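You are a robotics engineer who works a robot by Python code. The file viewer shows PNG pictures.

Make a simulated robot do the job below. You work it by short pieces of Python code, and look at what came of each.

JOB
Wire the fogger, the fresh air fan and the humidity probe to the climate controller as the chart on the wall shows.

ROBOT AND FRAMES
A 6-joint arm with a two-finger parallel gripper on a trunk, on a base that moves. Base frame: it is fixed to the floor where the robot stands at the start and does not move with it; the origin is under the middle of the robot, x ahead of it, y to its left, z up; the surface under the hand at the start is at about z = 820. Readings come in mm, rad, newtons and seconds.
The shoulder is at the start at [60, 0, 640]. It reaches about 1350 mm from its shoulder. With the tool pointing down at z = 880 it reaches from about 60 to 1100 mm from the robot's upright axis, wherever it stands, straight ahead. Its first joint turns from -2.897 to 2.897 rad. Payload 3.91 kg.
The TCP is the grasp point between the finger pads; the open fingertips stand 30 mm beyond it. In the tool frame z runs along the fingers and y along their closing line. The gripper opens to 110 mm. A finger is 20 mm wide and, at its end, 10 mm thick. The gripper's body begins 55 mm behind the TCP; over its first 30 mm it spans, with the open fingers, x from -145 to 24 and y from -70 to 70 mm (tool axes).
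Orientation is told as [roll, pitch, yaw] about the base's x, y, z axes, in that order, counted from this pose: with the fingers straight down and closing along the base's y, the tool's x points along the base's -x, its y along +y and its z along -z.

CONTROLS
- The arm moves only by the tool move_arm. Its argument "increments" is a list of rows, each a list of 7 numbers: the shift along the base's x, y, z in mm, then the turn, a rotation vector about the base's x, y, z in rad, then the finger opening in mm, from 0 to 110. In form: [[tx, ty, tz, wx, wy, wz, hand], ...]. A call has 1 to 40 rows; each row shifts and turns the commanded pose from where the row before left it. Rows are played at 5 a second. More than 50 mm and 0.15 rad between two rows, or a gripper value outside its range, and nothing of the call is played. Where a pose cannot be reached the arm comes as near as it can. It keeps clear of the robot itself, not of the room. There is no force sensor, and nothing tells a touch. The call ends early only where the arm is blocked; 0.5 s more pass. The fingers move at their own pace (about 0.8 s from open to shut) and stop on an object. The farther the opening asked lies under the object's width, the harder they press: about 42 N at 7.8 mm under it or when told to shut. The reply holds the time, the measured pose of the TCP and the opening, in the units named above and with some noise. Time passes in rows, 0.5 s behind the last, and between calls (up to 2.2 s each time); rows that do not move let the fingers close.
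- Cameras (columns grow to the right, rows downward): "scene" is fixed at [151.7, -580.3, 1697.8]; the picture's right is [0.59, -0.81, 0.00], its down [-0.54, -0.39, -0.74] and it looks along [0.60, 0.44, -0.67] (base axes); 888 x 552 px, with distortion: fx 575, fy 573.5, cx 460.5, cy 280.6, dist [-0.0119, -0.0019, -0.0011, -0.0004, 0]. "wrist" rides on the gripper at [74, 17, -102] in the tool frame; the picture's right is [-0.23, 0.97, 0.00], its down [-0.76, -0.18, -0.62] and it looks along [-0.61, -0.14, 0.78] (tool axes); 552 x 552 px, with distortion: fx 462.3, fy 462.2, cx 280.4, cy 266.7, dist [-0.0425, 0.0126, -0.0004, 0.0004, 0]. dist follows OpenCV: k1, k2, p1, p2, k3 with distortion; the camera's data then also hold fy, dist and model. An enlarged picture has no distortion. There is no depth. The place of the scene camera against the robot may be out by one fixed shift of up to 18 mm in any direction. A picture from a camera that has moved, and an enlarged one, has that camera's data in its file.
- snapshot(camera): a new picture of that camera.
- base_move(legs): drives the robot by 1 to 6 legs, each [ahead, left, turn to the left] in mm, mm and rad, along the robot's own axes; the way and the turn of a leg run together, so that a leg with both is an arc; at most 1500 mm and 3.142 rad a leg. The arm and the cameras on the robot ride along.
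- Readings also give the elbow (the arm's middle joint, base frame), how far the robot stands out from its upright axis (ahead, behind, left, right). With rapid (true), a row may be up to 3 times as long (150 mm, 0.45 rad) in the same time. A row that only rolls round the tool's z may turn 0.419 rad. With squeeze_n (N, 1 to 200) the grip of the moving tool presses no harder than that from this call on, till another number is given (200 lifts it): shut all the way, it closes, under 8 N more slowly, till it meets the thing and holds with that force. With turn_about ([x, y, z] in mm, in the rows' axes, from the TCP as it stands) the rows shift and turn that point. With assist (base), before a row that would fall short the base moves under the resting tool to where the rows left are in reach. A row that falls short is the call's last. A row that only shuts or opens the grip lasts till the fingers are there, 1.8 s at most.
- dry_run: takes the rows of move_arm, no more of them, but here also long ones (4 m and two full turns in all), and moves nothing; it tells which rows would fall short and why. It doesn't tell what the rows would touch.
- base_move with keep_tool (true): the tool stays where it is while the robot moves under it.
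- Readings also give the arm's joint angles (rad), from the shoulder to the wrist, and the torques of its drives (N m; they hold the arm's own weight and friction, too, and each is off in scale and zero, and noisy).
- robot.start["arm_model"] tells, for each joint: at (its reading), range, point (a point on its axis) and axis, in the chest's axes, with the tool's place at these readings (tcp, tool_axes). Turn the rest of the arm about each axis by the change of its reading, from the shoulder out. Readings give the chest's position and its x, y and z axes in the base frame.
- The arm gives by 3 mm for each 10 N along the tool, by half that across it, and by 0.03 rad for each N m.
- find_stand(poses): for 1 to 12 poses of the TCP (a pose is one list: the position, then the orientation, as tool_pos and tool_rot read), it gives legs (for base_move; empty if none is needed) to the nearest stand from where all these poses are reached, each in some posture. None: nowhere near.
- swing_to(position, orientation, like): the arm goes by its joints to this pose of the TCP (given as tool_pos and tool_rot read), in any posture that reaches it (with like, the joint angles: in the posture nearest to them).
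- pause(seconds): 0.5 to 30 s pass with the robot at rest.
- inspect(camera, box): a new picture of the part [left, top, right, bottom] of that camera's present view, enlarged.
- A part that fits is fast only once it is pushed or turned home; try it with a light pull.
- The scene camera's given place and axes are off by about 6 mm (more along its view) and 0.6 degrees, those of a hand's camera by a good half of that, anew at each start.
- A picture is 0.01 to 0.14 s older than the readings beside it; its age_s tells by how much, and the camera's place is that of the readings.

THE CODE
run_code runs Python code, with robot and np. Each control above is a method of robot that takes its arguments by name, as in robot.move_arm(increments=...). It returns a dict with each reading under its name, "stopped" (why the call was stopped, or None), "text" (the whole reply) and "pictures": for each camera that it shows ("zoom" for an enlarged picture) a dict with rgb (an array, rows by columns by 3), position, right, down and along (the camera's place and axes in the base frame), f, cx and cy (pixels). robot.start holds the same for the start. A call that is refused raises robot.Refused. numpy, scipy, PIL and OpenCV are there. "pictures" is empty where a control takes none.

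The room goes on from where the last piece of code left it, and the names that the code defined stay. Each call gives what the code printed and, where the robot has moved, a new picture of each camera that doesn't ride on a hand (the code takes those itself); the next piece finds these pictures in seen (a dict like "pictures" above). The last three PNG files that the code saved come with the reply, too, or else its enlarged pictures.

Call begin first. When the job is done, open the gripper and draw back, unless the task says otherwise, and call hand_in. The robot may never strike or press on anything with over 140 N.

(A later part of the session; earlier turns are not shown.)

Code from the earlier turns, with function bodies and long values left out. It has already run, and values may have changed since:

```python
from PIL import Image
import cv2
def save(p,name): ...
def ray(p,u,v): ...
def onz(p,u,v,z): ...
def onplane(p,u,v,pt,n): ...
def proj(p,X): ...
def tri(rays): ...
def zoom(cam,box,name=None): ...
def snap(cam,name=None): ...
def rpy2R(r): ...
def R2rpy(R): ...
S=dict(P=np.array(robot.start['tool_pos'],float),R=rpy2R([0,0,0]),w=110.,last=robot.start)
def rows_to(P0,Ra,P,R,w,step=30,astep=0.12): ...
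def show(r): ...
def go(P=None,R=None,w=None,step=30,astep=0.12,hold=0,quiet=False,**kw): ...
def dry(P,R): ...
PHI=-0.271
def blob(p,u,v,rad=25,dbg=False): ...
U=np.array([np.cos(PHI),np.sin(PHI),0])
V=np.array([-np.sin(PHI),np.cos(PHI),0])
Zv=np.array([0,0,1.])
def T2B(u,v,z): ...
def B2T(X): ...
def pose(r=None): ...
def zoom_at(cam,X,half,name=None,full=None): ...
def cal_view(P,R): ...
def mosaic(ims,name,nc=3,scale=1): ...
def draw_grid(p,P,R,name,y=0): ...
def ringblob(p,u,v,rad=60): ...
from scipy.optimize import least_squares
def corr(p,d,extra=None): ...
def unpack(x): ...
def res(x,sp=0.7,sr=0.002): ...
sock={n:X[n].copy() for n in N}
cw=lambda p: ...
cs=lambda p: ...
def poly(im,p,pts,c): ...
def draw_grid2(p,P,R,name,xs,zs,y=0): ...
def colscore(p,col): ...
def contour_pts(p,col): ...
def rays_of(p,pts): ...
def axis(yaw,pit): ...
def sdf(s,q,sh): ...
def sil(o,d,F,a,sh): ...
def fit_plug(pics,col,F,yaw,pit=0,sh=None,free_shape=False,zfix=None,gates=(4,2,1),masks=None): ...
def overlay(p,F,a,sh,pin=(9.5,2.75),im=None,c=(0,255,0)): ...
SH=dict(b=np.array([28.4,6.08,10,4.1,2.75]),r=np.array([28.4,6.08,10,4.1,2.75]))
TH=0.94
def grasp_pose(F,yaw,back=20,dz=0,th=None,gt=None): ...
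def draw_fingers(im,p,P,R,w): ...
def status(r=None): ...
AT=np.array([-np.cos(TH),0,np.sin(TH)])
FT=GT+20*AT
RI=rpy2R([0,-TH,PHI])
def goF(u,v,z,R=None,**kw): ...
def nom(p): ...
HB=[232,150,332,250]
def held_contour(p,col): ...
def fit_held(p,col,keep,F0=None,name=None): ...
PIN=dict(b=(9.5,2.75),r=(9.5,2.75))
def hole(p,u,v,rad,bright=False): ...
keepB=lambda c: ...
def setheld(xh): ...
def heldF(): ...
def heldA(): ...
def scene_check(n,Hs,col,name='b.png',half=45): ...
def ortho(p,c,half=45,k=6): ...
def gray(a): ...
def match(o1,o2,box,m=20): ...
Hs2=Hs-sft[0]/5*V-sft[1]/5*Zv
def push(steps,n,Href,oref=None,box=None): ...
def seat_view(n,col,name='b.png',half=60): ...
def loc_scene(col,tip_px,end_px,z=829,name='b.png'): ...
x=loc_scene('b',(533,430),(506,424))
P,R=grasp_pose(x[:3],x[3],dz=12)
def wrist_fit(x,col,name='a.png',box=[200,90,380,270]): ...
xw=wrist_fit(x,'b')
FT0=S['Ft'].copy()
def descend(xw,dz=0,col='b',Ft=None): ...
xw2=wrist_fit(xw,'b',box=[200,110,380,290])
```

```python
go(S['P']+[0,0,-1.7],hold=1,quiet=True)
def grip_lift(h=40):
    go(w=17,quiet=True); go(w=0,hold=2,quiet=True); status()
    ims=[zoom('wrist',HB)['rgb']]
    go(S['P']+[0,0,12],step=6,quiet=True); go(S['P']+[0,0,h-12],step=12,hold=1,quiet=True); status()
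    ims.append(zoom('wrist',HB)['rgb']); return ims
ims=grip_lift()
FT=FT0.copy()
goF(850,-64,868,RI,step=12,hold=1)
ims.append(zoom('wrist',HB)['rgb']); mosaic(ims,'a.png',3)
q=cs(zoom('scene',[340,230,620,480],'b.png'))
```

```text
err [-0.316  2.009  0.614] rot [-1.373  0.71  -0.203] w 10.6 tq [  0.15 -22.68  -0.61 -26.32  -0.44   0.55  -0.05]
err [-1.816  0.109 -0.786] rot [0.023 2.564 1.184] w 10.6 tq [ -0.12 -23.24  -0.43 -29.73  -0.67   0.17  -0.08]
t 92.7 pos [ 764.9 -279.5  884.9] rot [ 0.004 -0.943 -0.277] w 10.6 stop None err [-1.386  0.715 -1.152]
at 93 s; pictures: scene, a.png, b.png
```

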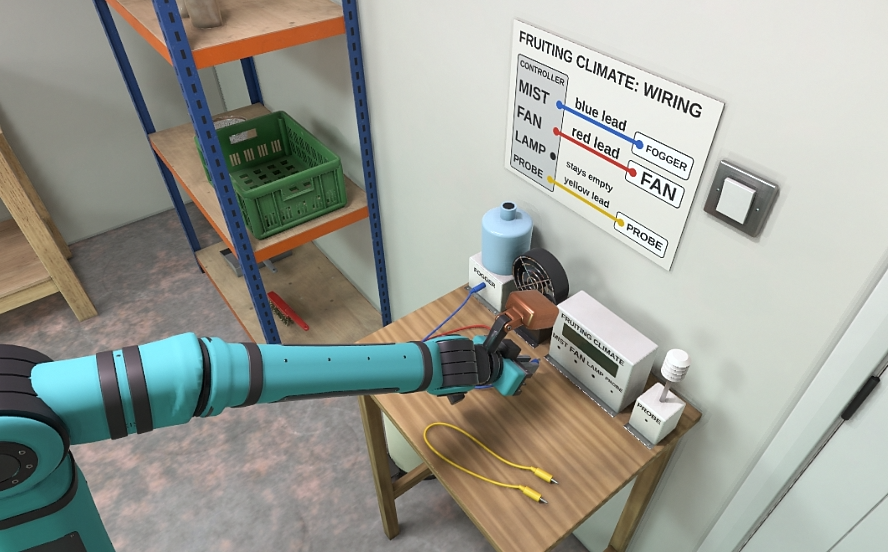

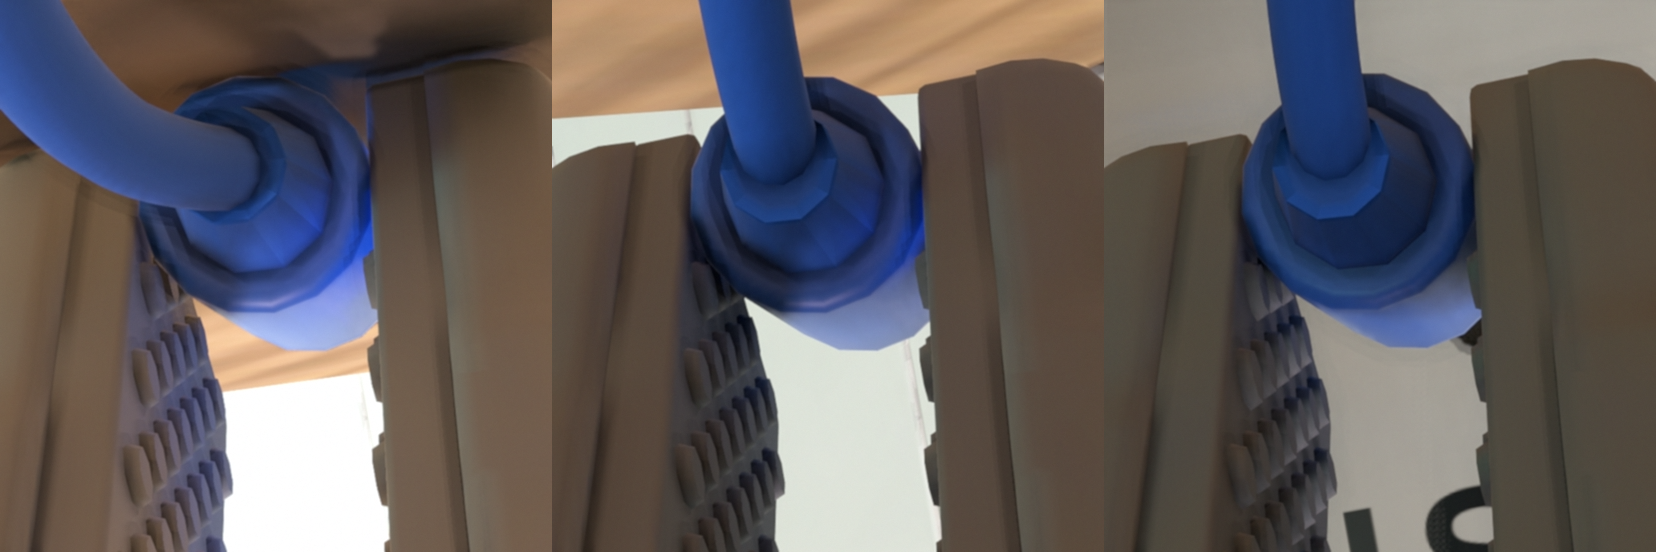

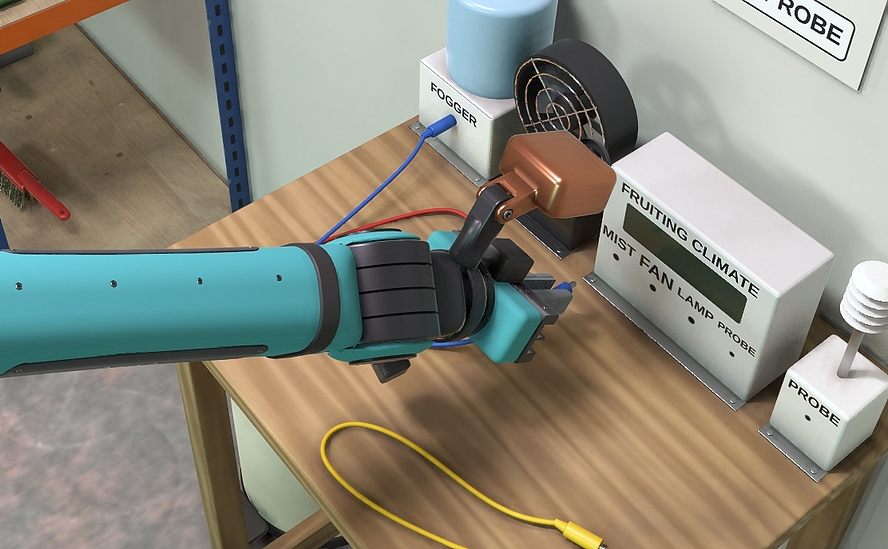

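```python
keepG=lambda c:((c[:,1]<165)&(c[:,0]>150)&(c[:,0]<360))|((c[:,1]>312)&(c[:,0]>222)&(c[:,0]<368))
def view_socket(n,col,stand=13.8,dv=3.0,dz=-10,keep=keepG,rad=47,R=None):
    s=B2T(sock[n]); R=RI if R is None else R
    goF(s[0]-stand-8,s[1]+dv,s[2]+dz+2,R,step=10,quiet=True)
    goF(s[0]-stand,s[1]+dv,s[2]+dz,R,step=4,hold=2,quiet=True); status()
    return measure(n,col,keep,rad)
def measure(n,col,keep=keepG,rad=47,guess=None):
    p=nom(zoom('wrist',HB)); xh,im=fit_held(p,col,keep); setheld(xh)
    if guess is None:
        g=cv2.GaussianBlur(gray(p['rgb']),(0,0),2); best=None
        u0,v0=proj(p,sock[n]); t=np.linspace(0,2*np.pi,36,endpoint=False)
        for du in range(-60,61,3):
            for dv in range(-60,61,3):
                a=lambda r:g[np.clip((v0+dv+r*np.sin(t)).astype(int),0,551),np.clip((u0+du+r*np.cos(t)).astype(int),0,551)]
                sc=np.median(a(rad+4)-a(rad-4))
                if best is None or sc>best[0]: best=(sc,u0+du,v0+dv)
        guess=best[1:]
    h=hole(p,*guess,rad); cv2.circle(im,(int(h[0]),int(h[1])),int(h[2]),(255,0,0),1)
    Hs=onplane(p,h[0],h[1],T2B(906.8,0,0),U); print('hole',B2T(Hs),'dia',2*h[2]/p['f']*np.linalg.norm(Hs-p['position']))
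    tip=heldF()+PIN[col][0]*heldA(); print('tip',B2T(tip),'offset',B2T(Hs-tip))
    o=ortho(nom(zoom('wrist',[160,80,430,350])),Hs,50,5)
    mosaic([im,o],'a.png',2)
    return Hs,o
Hs,o1=view_socket('cM','b')
```

```text
err [-2.287 -0.885 -0.34 ] rot [ 0.619 -4.328 -2.574] w 10.6 tq [ -0.63 -28.6   -0.65 -29.91   0.21  -0.75  -0.08]
fit F [893.026 -62.867 855.871] dyaw -0.005360408127024929 pitch 0.024474481146038705 res 0.061503856161240655 303
hole [906.8   -64.04  866.019] dia 6.431009146461777
tip [902.523 -62.917 856.104] offset [ 4.277 -1.123  9.915]
at 95 s; pictures: scene, a.png
```

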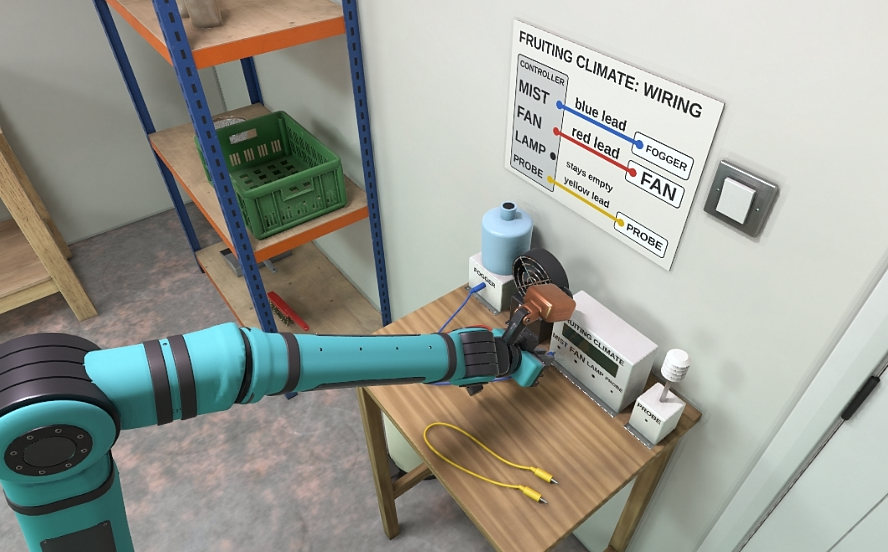

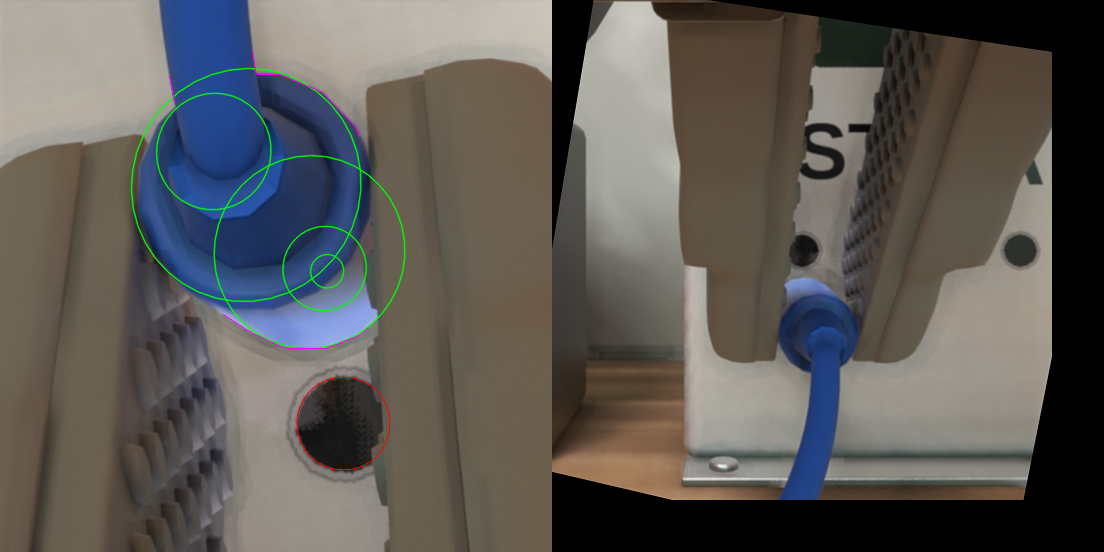

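```python
def fit_held(p,col,keep,F0=None,name=None):
    sh=SH[col]; c=held_contour(p,col); c=c[keep(c)]
    F0=S['P']+S['R']@FT if F0 is None else F0; a0=S['R']@AT; y0=np.arctan2(a0[1],a0[0]); p0=np.arcsin(a0[2]); ey=S['R'][:,1]
    x=np.array([*F0,y0,p0])
    for gate in (2,1,0.5,0.3):
        o,d=rays_of(p,c); D,s=sil(o,d,x[:3],axis(x[3],x[4]),sh); k=np.abs(D)<gate; dd=d[k][::2]
        f=lambda x:np.concatenate([sil(o,dd,x[:3],axis(x[3],x[4]),sh)[0],[(x[:3]-F0)@a0*5,(x[4]-p0)*1],[(x[3]-y0)*30,(x[:3]-F0)@ey]*25])
        so=least_squares(f,x,loss='cauchy',f_scale=0.12,x_scale=[1,1,1,.03,.03],max_nfev=40); x=so.x
    im=overlay(p,x[:3],axis(x[3],x[4]),sh,pin=PIN[col])
    for q in c[k]: im[int(q[1]),int(q[0])]=(255,0,255)
    print('fit F',B2T(x[:3]),'dyaw',x[3]-PHI,'pitch',x[4],'res',np.median(np.abs(so.fun)),k.sum(),'Ft',S['R'].T@(x[:3]-S['P']))
    return x,im
keep2=lambda c:((c[:,1]<165)&(c[:,1]>60)&(c[:,0]>265)&(c[:,0]<360))|((c[:,1]>312)&(c[:,0]>222)&(c[:,0]<368))
Hs,o1=measure('cM','b',keep2)
import shutil; shutil.copy('a.png','c.png')
def align(n,col,Hs,o1,boxes):
    d=B2T(Hs-(heldF()+PIN[col][0]*heldA())); d[0]=0
    go(S['P']+T2B(*d),step=4,hold=2,quiet=True)
    o2=ortho(nom(zoom('wrist',[160,80,430,350])),Hs,50,5)
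    ms=[match(o1,o2,b) for b in boxes]; print([(m[0]/5,round(m[1],2)) for m in ms])
    sft=np.mean([m[0] for m in ms],0)/5
    H2=Hs-sft[0]*V-sft[1]*Zv
    d=B2T(H2-(heldF()+PIN[col][0]*heldA())); print('remaining',d)
    mosaic([o1,o2,(o1//2+o2//2)],'a.png',3)
    scene_check(n,H2,col)
    return H2,o2
H2,o2=align('cM','b',Hs,o1,[(265,115,318,185)])
```

```text
fit F [893.044 -62.452 855.917] dyaw -0.00031793883630171216 pitch 0.014495385446980352 res 0.033794808713173786 245 Ft [-6.907  0.824 40.356]
hole [906.8   -64.038 866.013] dia 6.4201381864365725
tip [902.543 -62.455 856.055] offset [ 4.257 -1.583  9.958]
[(array([0.956, 0.224], dtype=float32), 0.9)]
remaining [ 4.257 -0.956 -0.224]
at 96 s; pictures: scene, c.png, a.png, b.png
```

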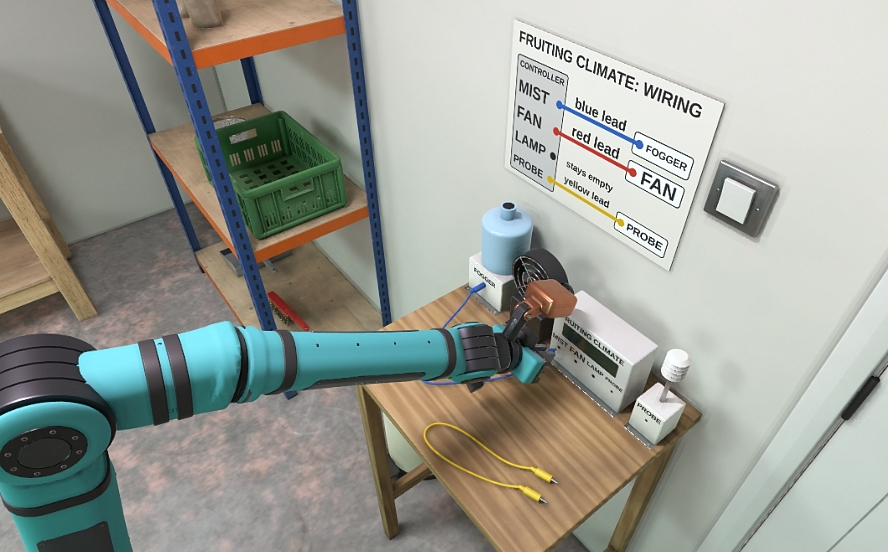

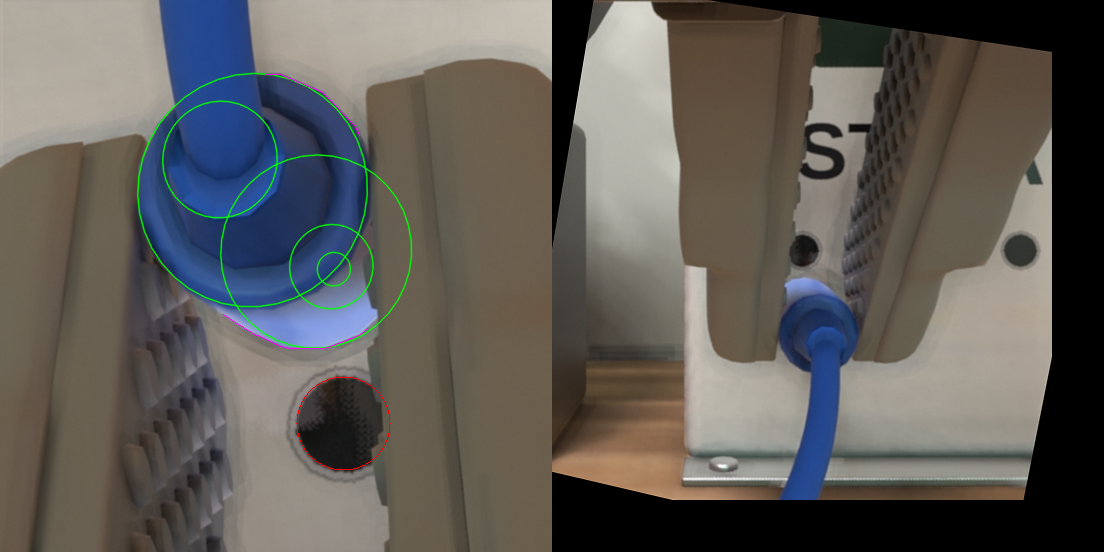

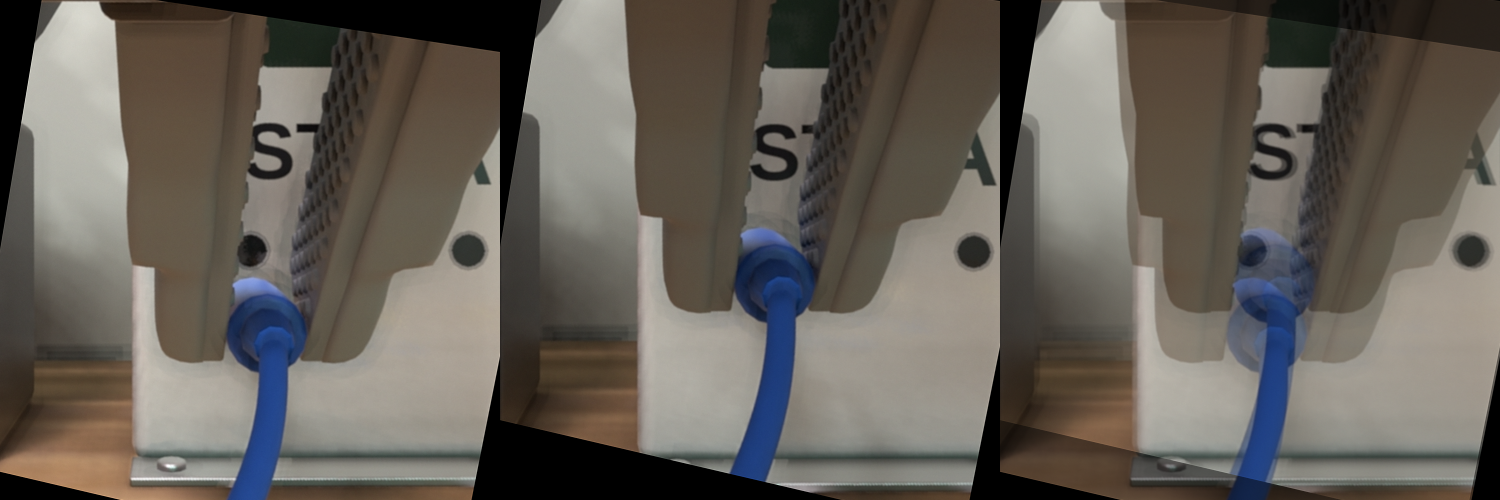

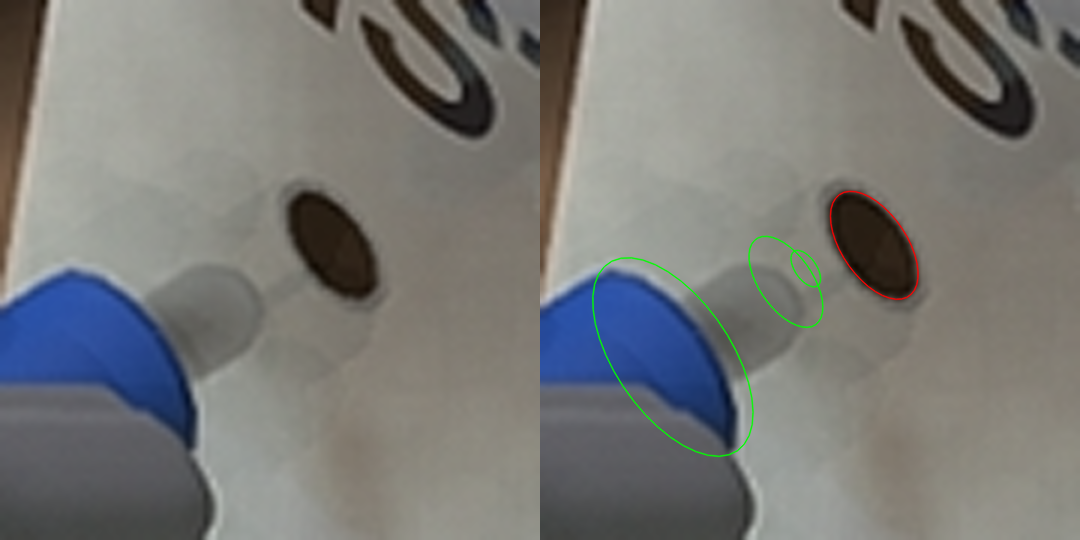

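```python
OB=[160,80,430,350]
def servo(col,Hs,o1,boxes,n_it=4,tol=0.15,adv=0):
    for it in range(n_it):
        o2=ortho(nom(zoom('wrist',OB)),Hs,50,5)
        ms=[match(o1,o2,b) for b in boxes]; sft=np.mean([m[0] for m in ms],0)/5
        H2=Hs-sft[0]*V-sft[1]*Zv
        d=B2T(H2-(heldF()+PIN[col][0]*heldA())); print('it',it,'remaining',d,[round(m[1],2) for m in ms])
        if np.hypot(d[1],d[2])<tol or it==n_it-1: break
        go(S['P']+T2B(0,0.8*d[1],0.8*d[2]),hold=2,quiet=True)
    return H2,o2
go(S['P']+T2B(3,-0.7,-0.2),hold=2,quiet=True)
HsM=Hs+T2B(0,-0.15,-0.1)
o1M=o1
bx=[(265,115,315,185)]
# the reference picture is centred on Hs; the small depth correction is added afterwards
H2,o2=servo('b',Hs,o1,bx)
go(S['P']+T2B(0,-0.15,-0.1),hold=1,quiet=True)
push([3,2,2,2],'cM',H2)
```

```text
it 0 remaining [1.257 0.71  0.38 ] [0.97]
it 1 remaining [ 1.257 -0.34  -0.069] [0.92]
it 2 remaining [1.257 0.244 0.439] [0.95]
it 3 remaining [1.257 0.246 0.441] [0.96]
F u -7.8 errT [-2.442 -1.101 -1.098] rot [ 0.619 -4.328 -2.574] w 10.6 tq [ -0.68 -28.56 -30.73   0.13  -0.72  -0.05]
F u -5.8 errT [-2.183 -0.266 -2.098] rot [ 0.619 -4.328 -2.574] w 10.6 tq [  0.38 -27.63 -30.86  -0.26  -0.9    0.18]
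F u -3.8 errT [-1.924 -1.299 -1.298] rot [ 0.865 -1.281 -2.384] w 10.6 tq [ -0.28 -27.35 -31.84   0.2   -1.28  -0.04]
F u -1.8 errT [-3.732 -1.245 -0.598] rot [3.924 3.057 1.032] w 10.6 tq [  0.29 -26.72 -33.07   0.25  -1.49  -0.07]
at 103 s; pictures: scene, a.png
```

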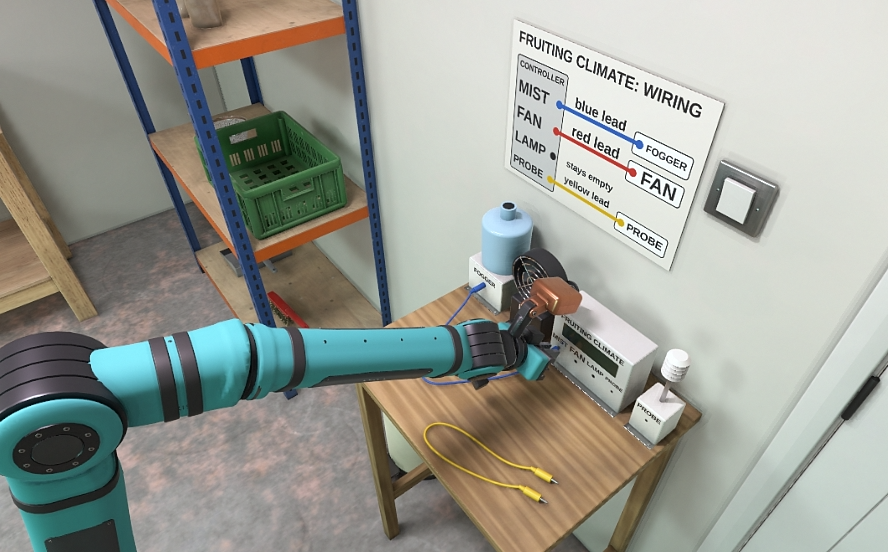

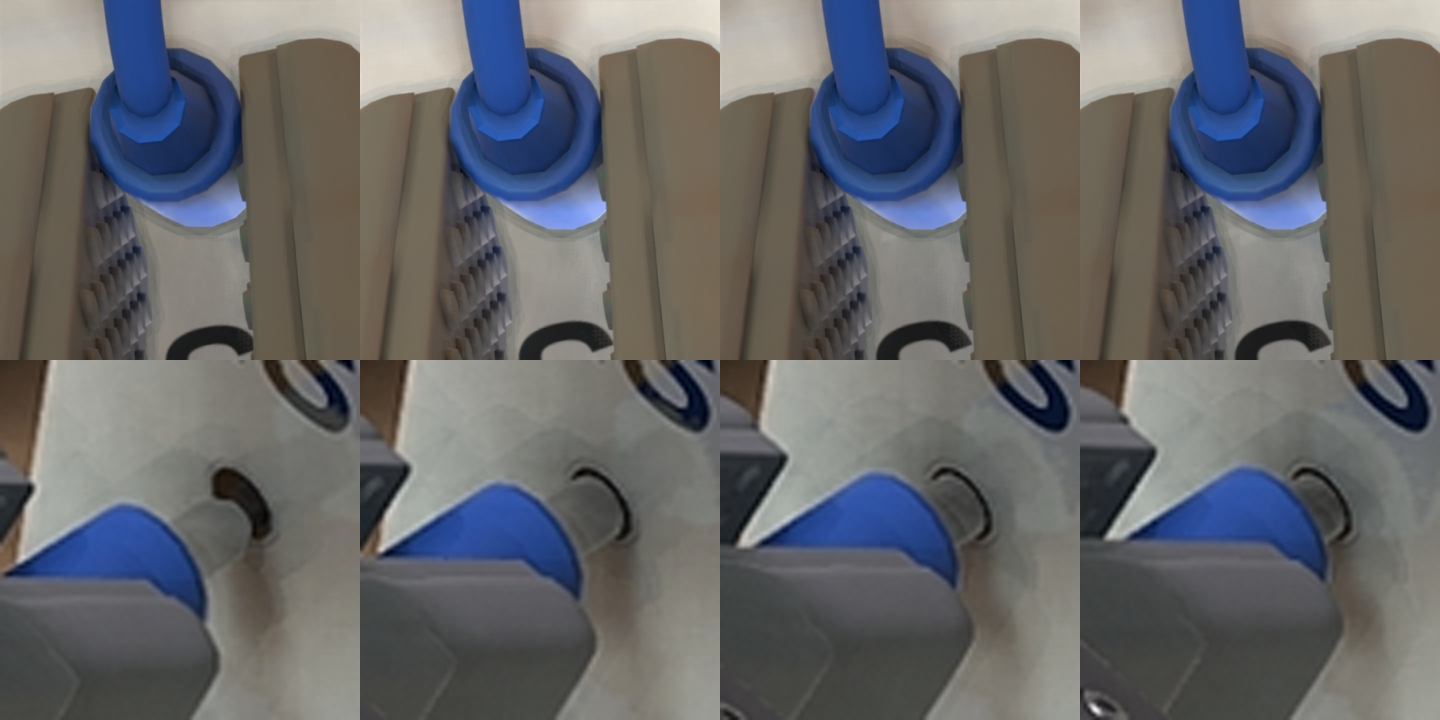

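```python
push([3,2,2,2,1.5,1.5],'cM',H2)
```

```text
F u 1.2 errT [-4.735 -0.587 -0.698] rot [6.123 8.672 1.828] w 10.6 tq [ -0.58 -27.79 -36.58   0.24  -2.07   0.01]
F u 3.2 errT [-4.642  0.098  0.502] rot [6.45  5.466 3.444] w 10.6 tq [  0.49 -26.96 -34.24   0.24  -1.81  -0.04]
F u 5.2 errT [-5.015 -0.902 -0.498] rot [5.844 7.715 3.829] w 10.6 tq [  0.63 -26.81 -34.96   0.17  -1.92  -0.02]
F u 7.2 errT [-6.988 -0.999 -0.398] rot [7.534 9.318 4.434] w 10.6 tq [  0.01 -26.21 -37.35   0.23  -2.6    0.  ]
F u 8.7 errT [-8.365 -1.068 -0.198] rot [ 7.751 12.381  7.624] w 10.6 tq [  0.84 -25.26 -40.78   0.39  -3.4   -0.01]
F u 10.2 errT [-9.768 -1.042 -0.198] rot [ 8.015 15.413  2.815] w 10.6 tq [ -0.85 -24.68 -42.03   0.44  -3.46   0.01]
at 109 s; pictures: scene
```

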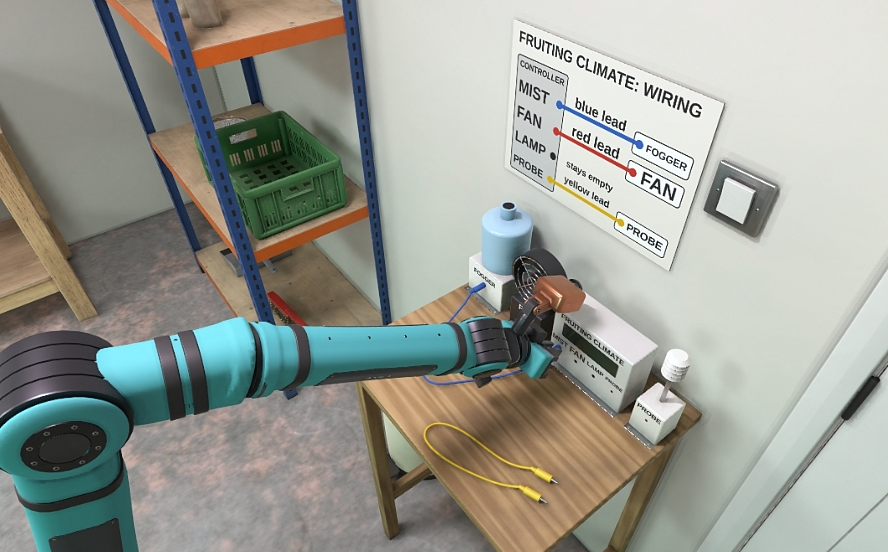

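```python
push([-7.7,-2.5,2.0],'cM',H2)
def release():
    go(w=28,hold=2,quiet=True)
    go(S['P']-35*S['R'][:,2]+[0,0,10],step=10,quiet=True)
    go(S['P']-30*U+[0,0,30],step=20,hold=1)
release()
seat_view('cM','b')
go([640,-150,1050],rpy2R([0,-0.3,-0.3]))
q=cs(zoom('scene',[330,230,620,480],'c.png'))
```

```text
F u 2.5 errT [-2.261 -1.095 -0.498] rot [6.477 3.379 3.255] w 10.6 tq [  1.52 -30.43 -32.13  -0.11  -1.46   0.14]
F u 0.0 errT [ 0.116 -1.026 -0.698] rot [3.951 0.972 1.842] w 10.6 tq [  1.82 -32.28 -29.62  -0.14  -0.84   0.11]
F u 2.0 errT [-1.911 -0.929 -0.598] rot [ 4.769  3.855 -0.163] w 10.6 tq [ -0.35 -30.62 -32.18   0.46  -1.1   -0.2 ]
t 116.1 pos [ 765.4 -280.   944.3] rot [ 0.    -0.941 -0.269] w 27.9 stop None err [-1.352  0.719 -0.741]
t 118.3 pos [ 639.5 -149.4 1047.8] rot [-0.001 -0.301 -0.302] w 27.9 stop None err [-0.5  0.6 -2.2]
at 118 s; pictures: scene, a.png, b.png, c.png
```

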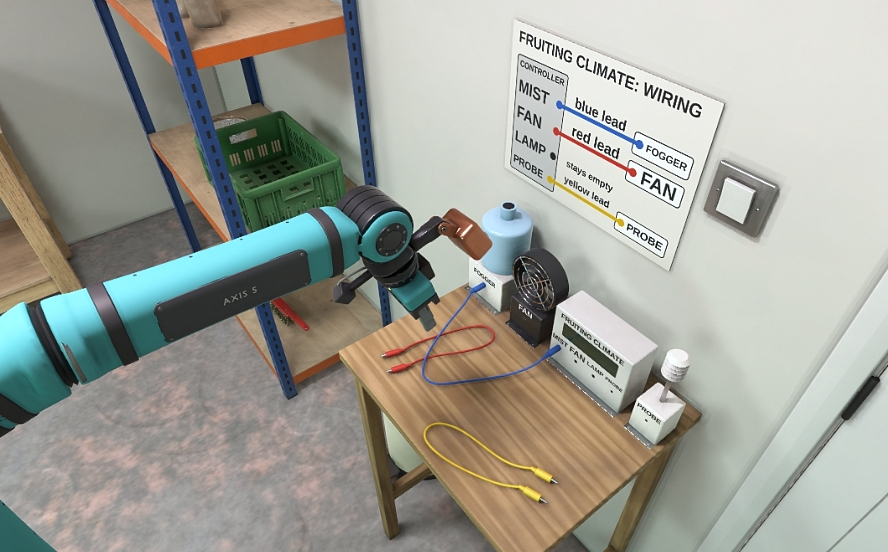

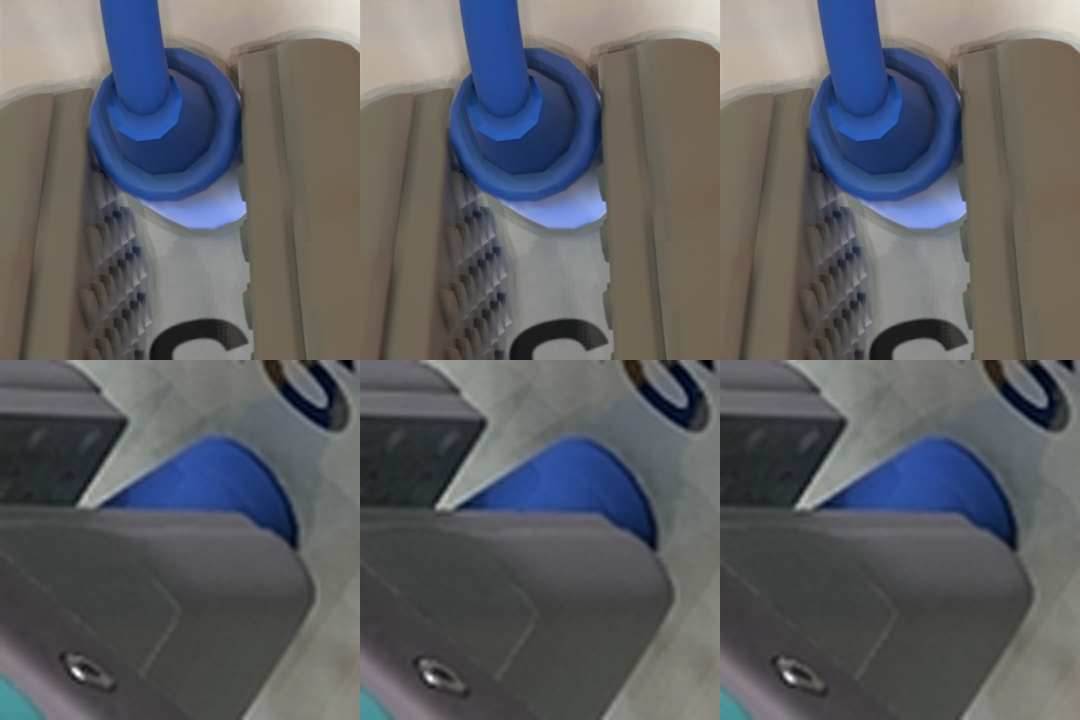

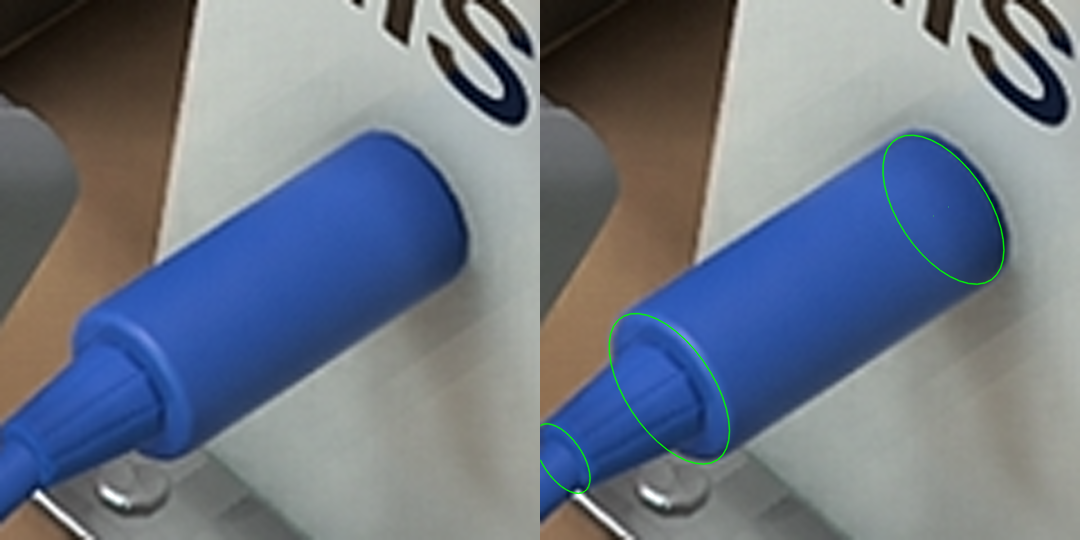

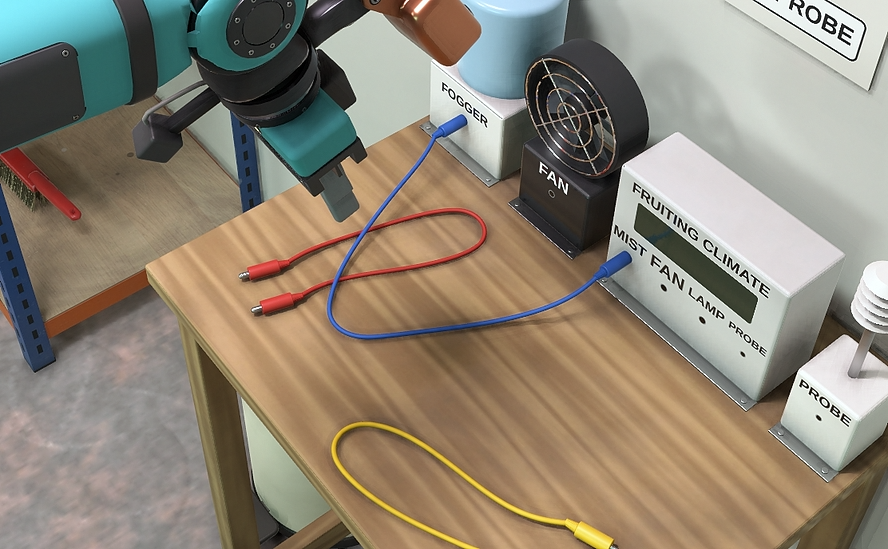

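```python
xr2=loc_scene('r',(388,372),(410,365),name='a.png')
xr1=loc_scene('r',(382,356),(403,349),name='b.png')
def vgrasp_pose(x,tyaw,dz=0,back=15):
    R=rpy2R([0,0,tyaw]); G=x[:3]-back*axis(x[3],0)
    return np.array([G[0],G[1],822.9+30+dz]),R
ty=xr2[3]-np.pi
P,R=vgrasp_pose(xr2,ty,70); go(P,R,w=32)
P,R=vgrasp_pose(xr2,ty,18); go(P,R,step=15,hold=2); status()
p=nom(zoom('wrist',[170,60,400,290]))
x,m,k=fit_plug([p],'r',xr2[:3],xr2[3],0,SH['r'],zfix=828.5,gates=(6,3,1.5,1)); print(x,x-xr2,m,k)
Image.fromarray(overlay(p,x[:3],axis(x[3],x[4]),SH['r'])).save('c.png'); xr2w=x
```

```text
scene fit [643.508 -64.97  828.999   2.576  -0.   ] [637.415 109.665 828.999] 0.12922307081251816 [261]
scene fit [665.533 -30.129 829.      2.571  -0.   ] [649.309 149.13  829.   ] 0.12358520991379895 [254]
t 119.9 pos [654.4 -73.3 923.7] rot [ 0.002 -0.005 -0.564] w 31.7 stop None err [-1.769 -0.286  0.8  ]
t 121.2 pos [654.7 -74.3 870.5] rot [ 0.002  0.004 -0.565] w 31.7 stop None err [-1.469 -1.286 -0.4  ]
err [-1.469 -1.286 -0.4  ] rot [3.832 2.306 0.997] w 31.7 tq [ -0.06 -22.86  -0.66 -29.12   0.02  -0.04  -0.07]
[646.945 -63.927 828.501   2.581  -0.   ] [ 3.437  1.042 -0.498  0.005 -0.   ] 0.0460191283492174 [312]
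at 121 s; pictures: scene, a.png, b.png, c.png
```

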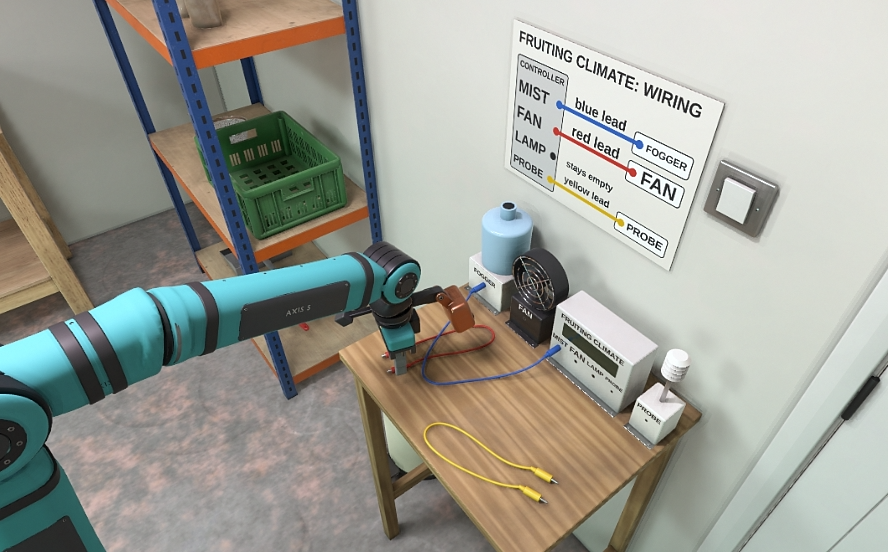

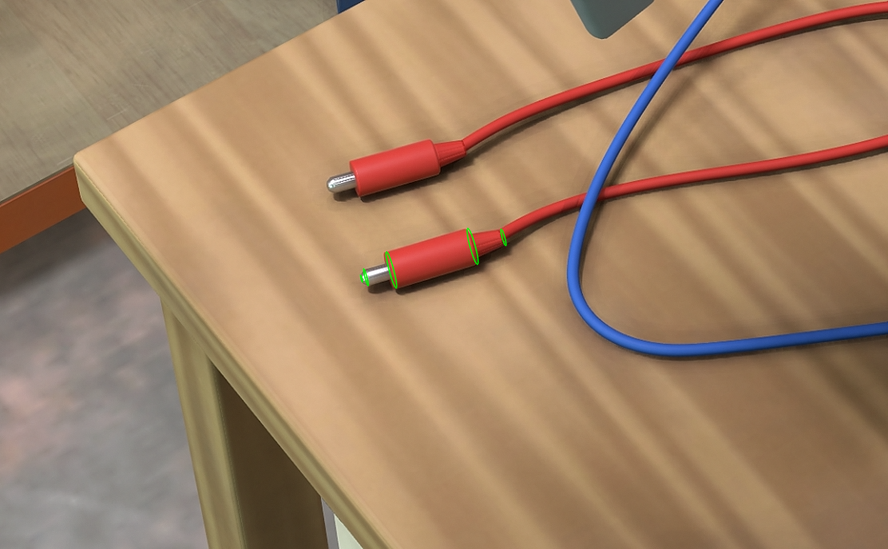

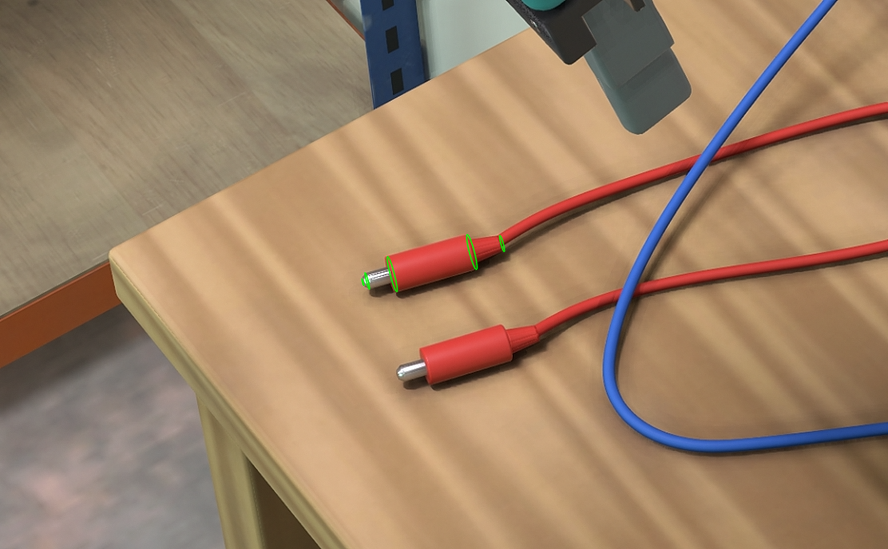

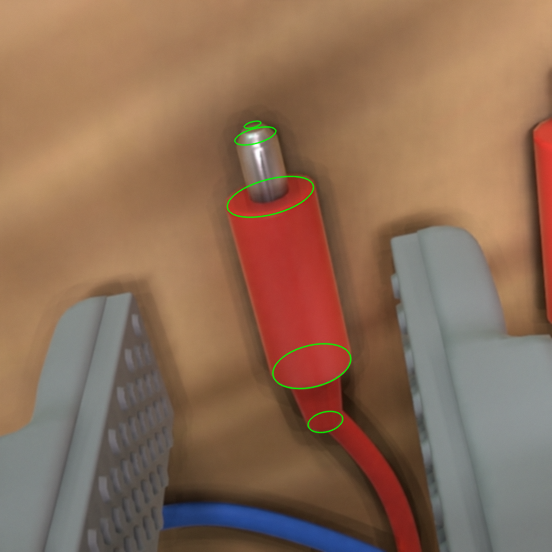

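```python
ty=xr2w[3]-np.pi
P,R=vgrasp_pose(xr2w,ty,0.6); P=P-R@[0,0.85,0]
go([P[0],P[1],S['P'][2]],R,quiet=True); go(P,R,step=6,hold=1); 
go(w=17,quiet=True); go(w=0,hold=2,quiet=True); status()
VZ=S['P'][2]
go(S['P']+[0,0,20],step=7,quiet=True)
go(T2B(615,70,VZ+35),rpy2R([0,0,ty+0.7]),step=10,astep=0.08)
go(T2B(610,-10,VZ+45),rpy2R([0,0,ty+1.5]),step=10,astep=0.08)
snap('wrist','a.png')
q=cs(zoom('scene',[330,250,620,520],'c.png'))
```

```text
t 122.8 pos [657.3 -73.1 853.7] rot [ 0.002  0.004 -0.565] w 31.7 stop None err [-1.894 -0.472  0.2  ]
err [-2.494  0.128 -0.1  ] rot [ 4.36   3.161 -3.987] w 10.9 tq [ -0.37 -23.4   -0.66 -28.87  -0.01   0.08  -0.04]
t 127.7 pos [608.8 -97.7 889.5] rot [0.    0.004 0.133] w 10.9 stop None err [-2.493 -0.513  1.   ]
t 130.3 pos [ 584.4 -173.4  897.4] rot [ 0.    -0.001  0.935] w 10.9 stop None err [-0.66  -0.471 -1.1  ]
at 131 s; pictures: scene, a.png, c.png
```

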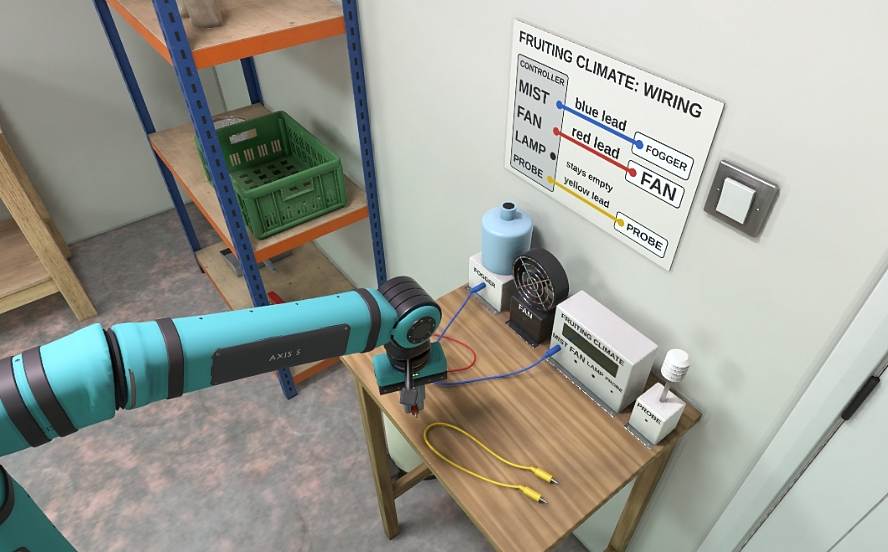

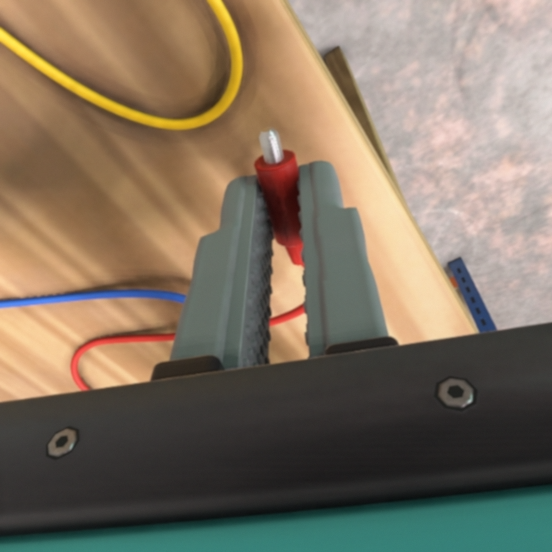

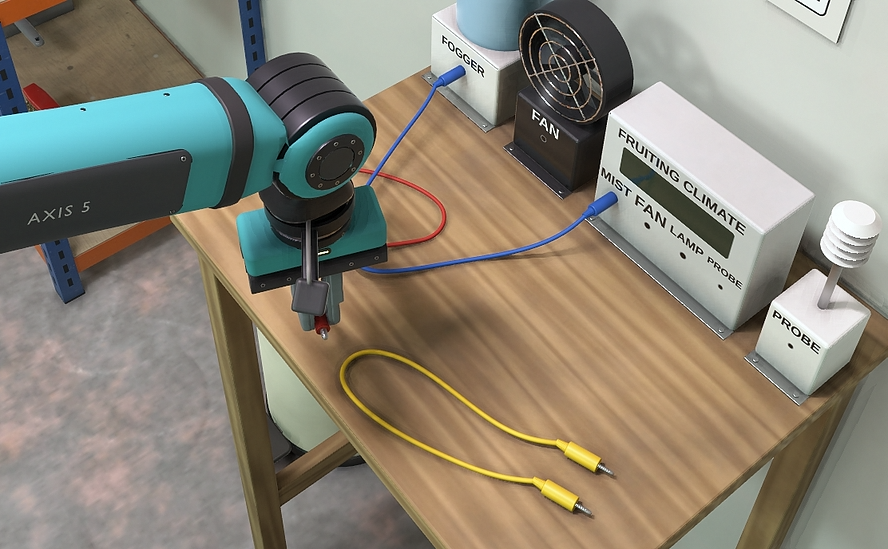

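```python
go(T2B(645,-100,VZ+40),rpy2R([0,0,1.45]),step=10,astep=0.08)
go(T2B(720,-165,VZ+35),rpy2R([0,0,1.9]),step=10,astep=0.08,hold=2)
print(S['last']['joint angles'])
q=cs(zoom('scene',[330,250,620,520],'c.png'))
```

```text
t 135.7 pos [ 593.8 -270.2  892.5] rot [ 0.005 -0.003  1.448] w 10.9 stop None err [-0.89  -1.186 -1.   ]
t 138.4 pos [ 649.2 -354.3  886.7] rot [-0.001 -0.003  1.899] w 10.9 stop None err [-0.353 -2.581 -1.8  ]
[0.543, 0.173, 0.0, 1.703, 0.003, 1.262, -2.442]
at 138 s; pictures: scene, c.png
```

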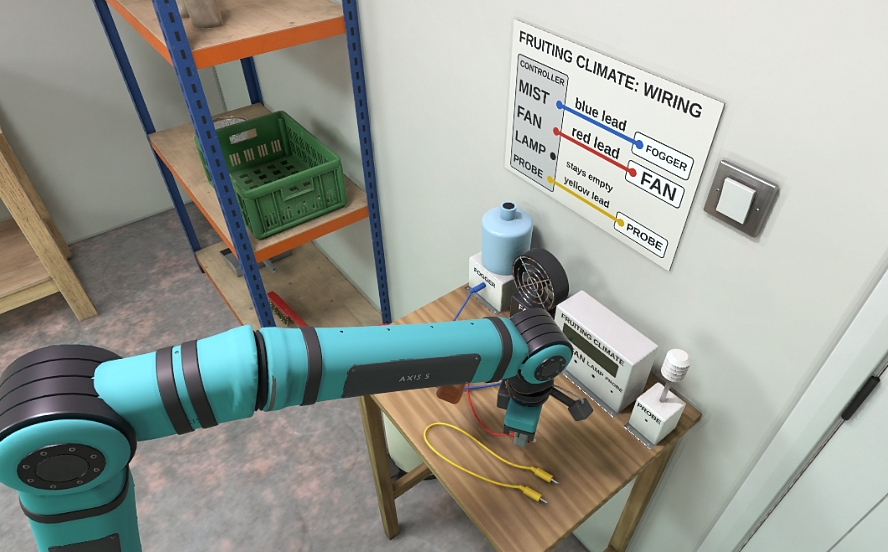

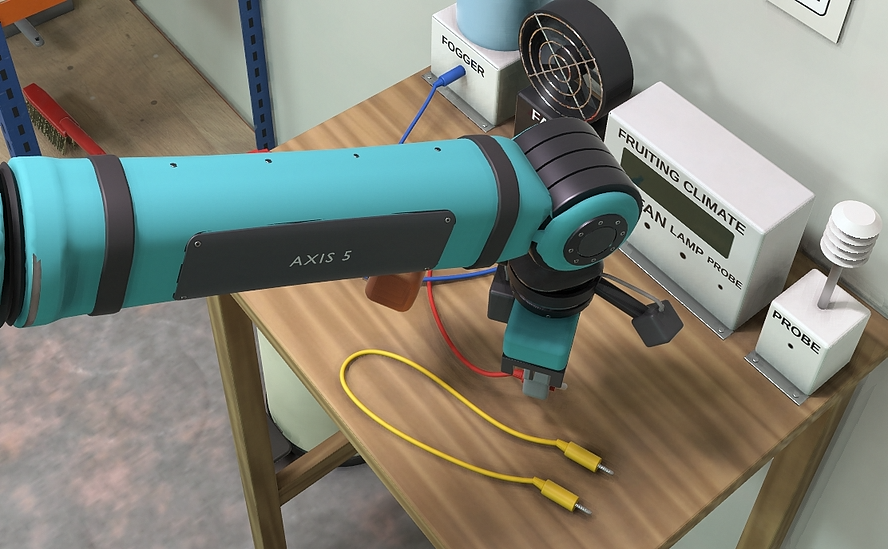

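```python
go(T2B(752,-140,VZ+12),step=8,quiet=True)
go(T2B(752,-140,VZ+0.2),step=4,hold=1); status()
go(w=14,hold=1,quiet=True); go(w=32,hold=2,quiet=True)
go(S['P']+[0,0,70],step=15,quiet=True)
go([600,-200,1080],rpy2R([0,-0.2,-0.5]),astep=0.14)
q=cs(zoom('scene',[330,250,620,520],'c.png'))
snap('wrist','a.png')
```

```text
t 141.2 pos [ 687.4 -337.8  854.3] rot [-0.001 -0.001  1.899] w 10.9 stop None err [ 0.323 -1.603  0.6  ]
err [ 0.323 -1.603  0.6  ] rot [ 1.269 -0.624 -1.   ] w 10.9 tq [ -0.51 -32.06  -0.5  -29.28   0.14   0.18  -0.05]
t 148.4 pos [ 601.2 -200.4 1080.9] rot [ 0.001 -0.2   -0.501] w 32.0 stop None err [ 1.2 -0.4  0.9]
at 148 s; pictures: scene, c.png, a.png
```

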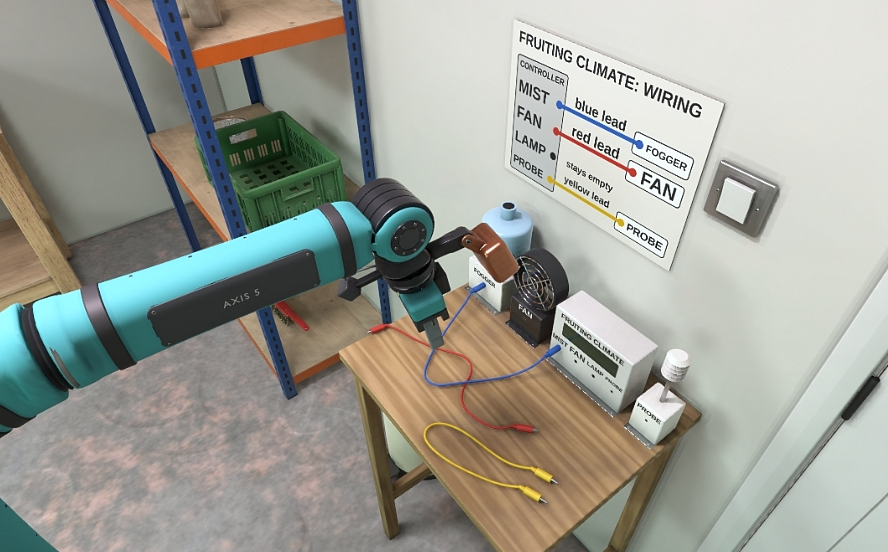

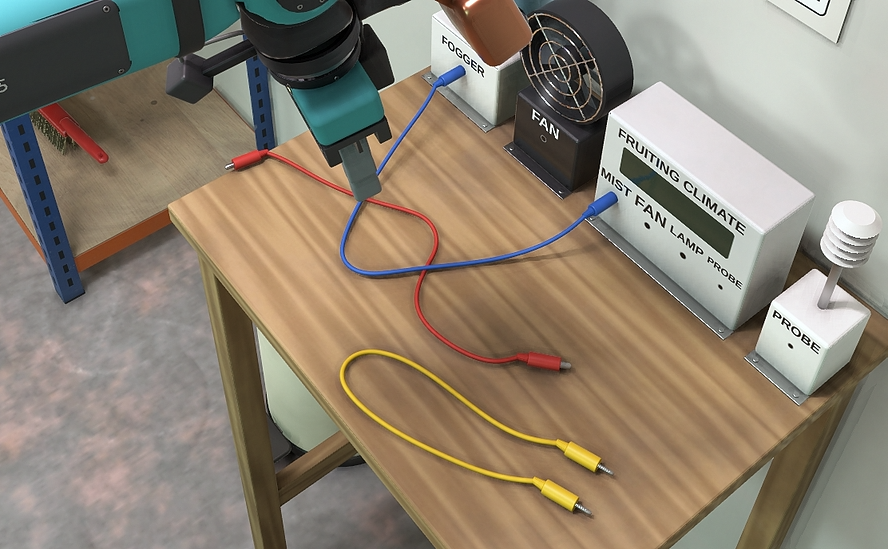

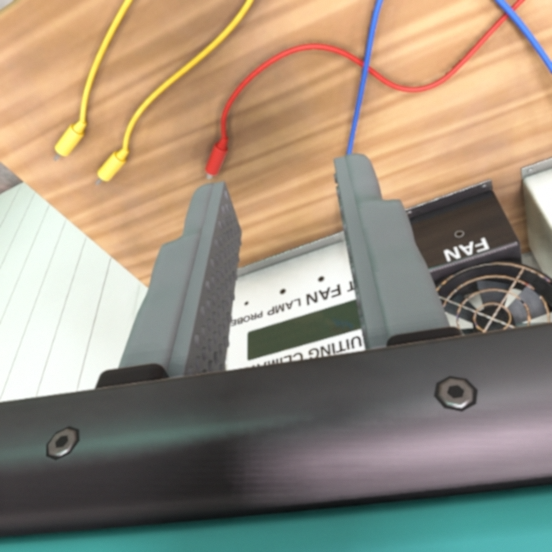

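```python
xr1=loc_scene('r',(367,332),(387,326),name='a.png')
xr2=loc_scene('r',(537,431),(511,427),name='b.png')
for px in [(355,353),(400,360),(440,385),(470,408),(510,432),(558,445)]: print('yel',B2T(onz(q,*px,825)))
for px in [(270,155),(350,192),(435,235),(428,268),(420,315),(470,358),(518,358)]: print('red',B2T(onz(q,*px,825)))
for px in [(343,255),(370,274),(168,206),(420,68)]: print('blue/edge',B2T(onz(q,*px,823)))
```

```text
scene fit [695.035  36.788 828.998   2.708  -0.   ] [659.821 221.503 828.998] 0.1262701277434113 [337]
scene fit [ 691.228 -350.983  828.998   -1.148    0.   ] [ 759.957 -153.135  828.998] 0.10665752586445709 [437]
yel [627.749 -32.568 825.   ]
yel [654.608 -62.4   825.   ]
yel [ 666.565 -103.136  825.   ]
yel [ 672.661 -135.83   825.   ]
yel [ 684.514 -173.254  825.   ]
yel [ 707.886 -206.292  825.   ]
red [697.902 213.478 825.   ]
red [733.527 122.246 825.   ]
red [766.209  27.698 825.   ]
red [736.248   0.885 825.   ]
red [697.601 -36.049 825.   ]
red [704.231 -98.292 825.   ]
red [ 737.438 -124.027  825.   ]
blue/edge [683.047  63.422 823.   ]
blue/edge [690.03   29.781 823.   ]
blue/edge [581.934 218.491 823.   ]
blue/edge [903.393 225.075 823.   ]
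at 148 s; pictures: a.png, b.png
```

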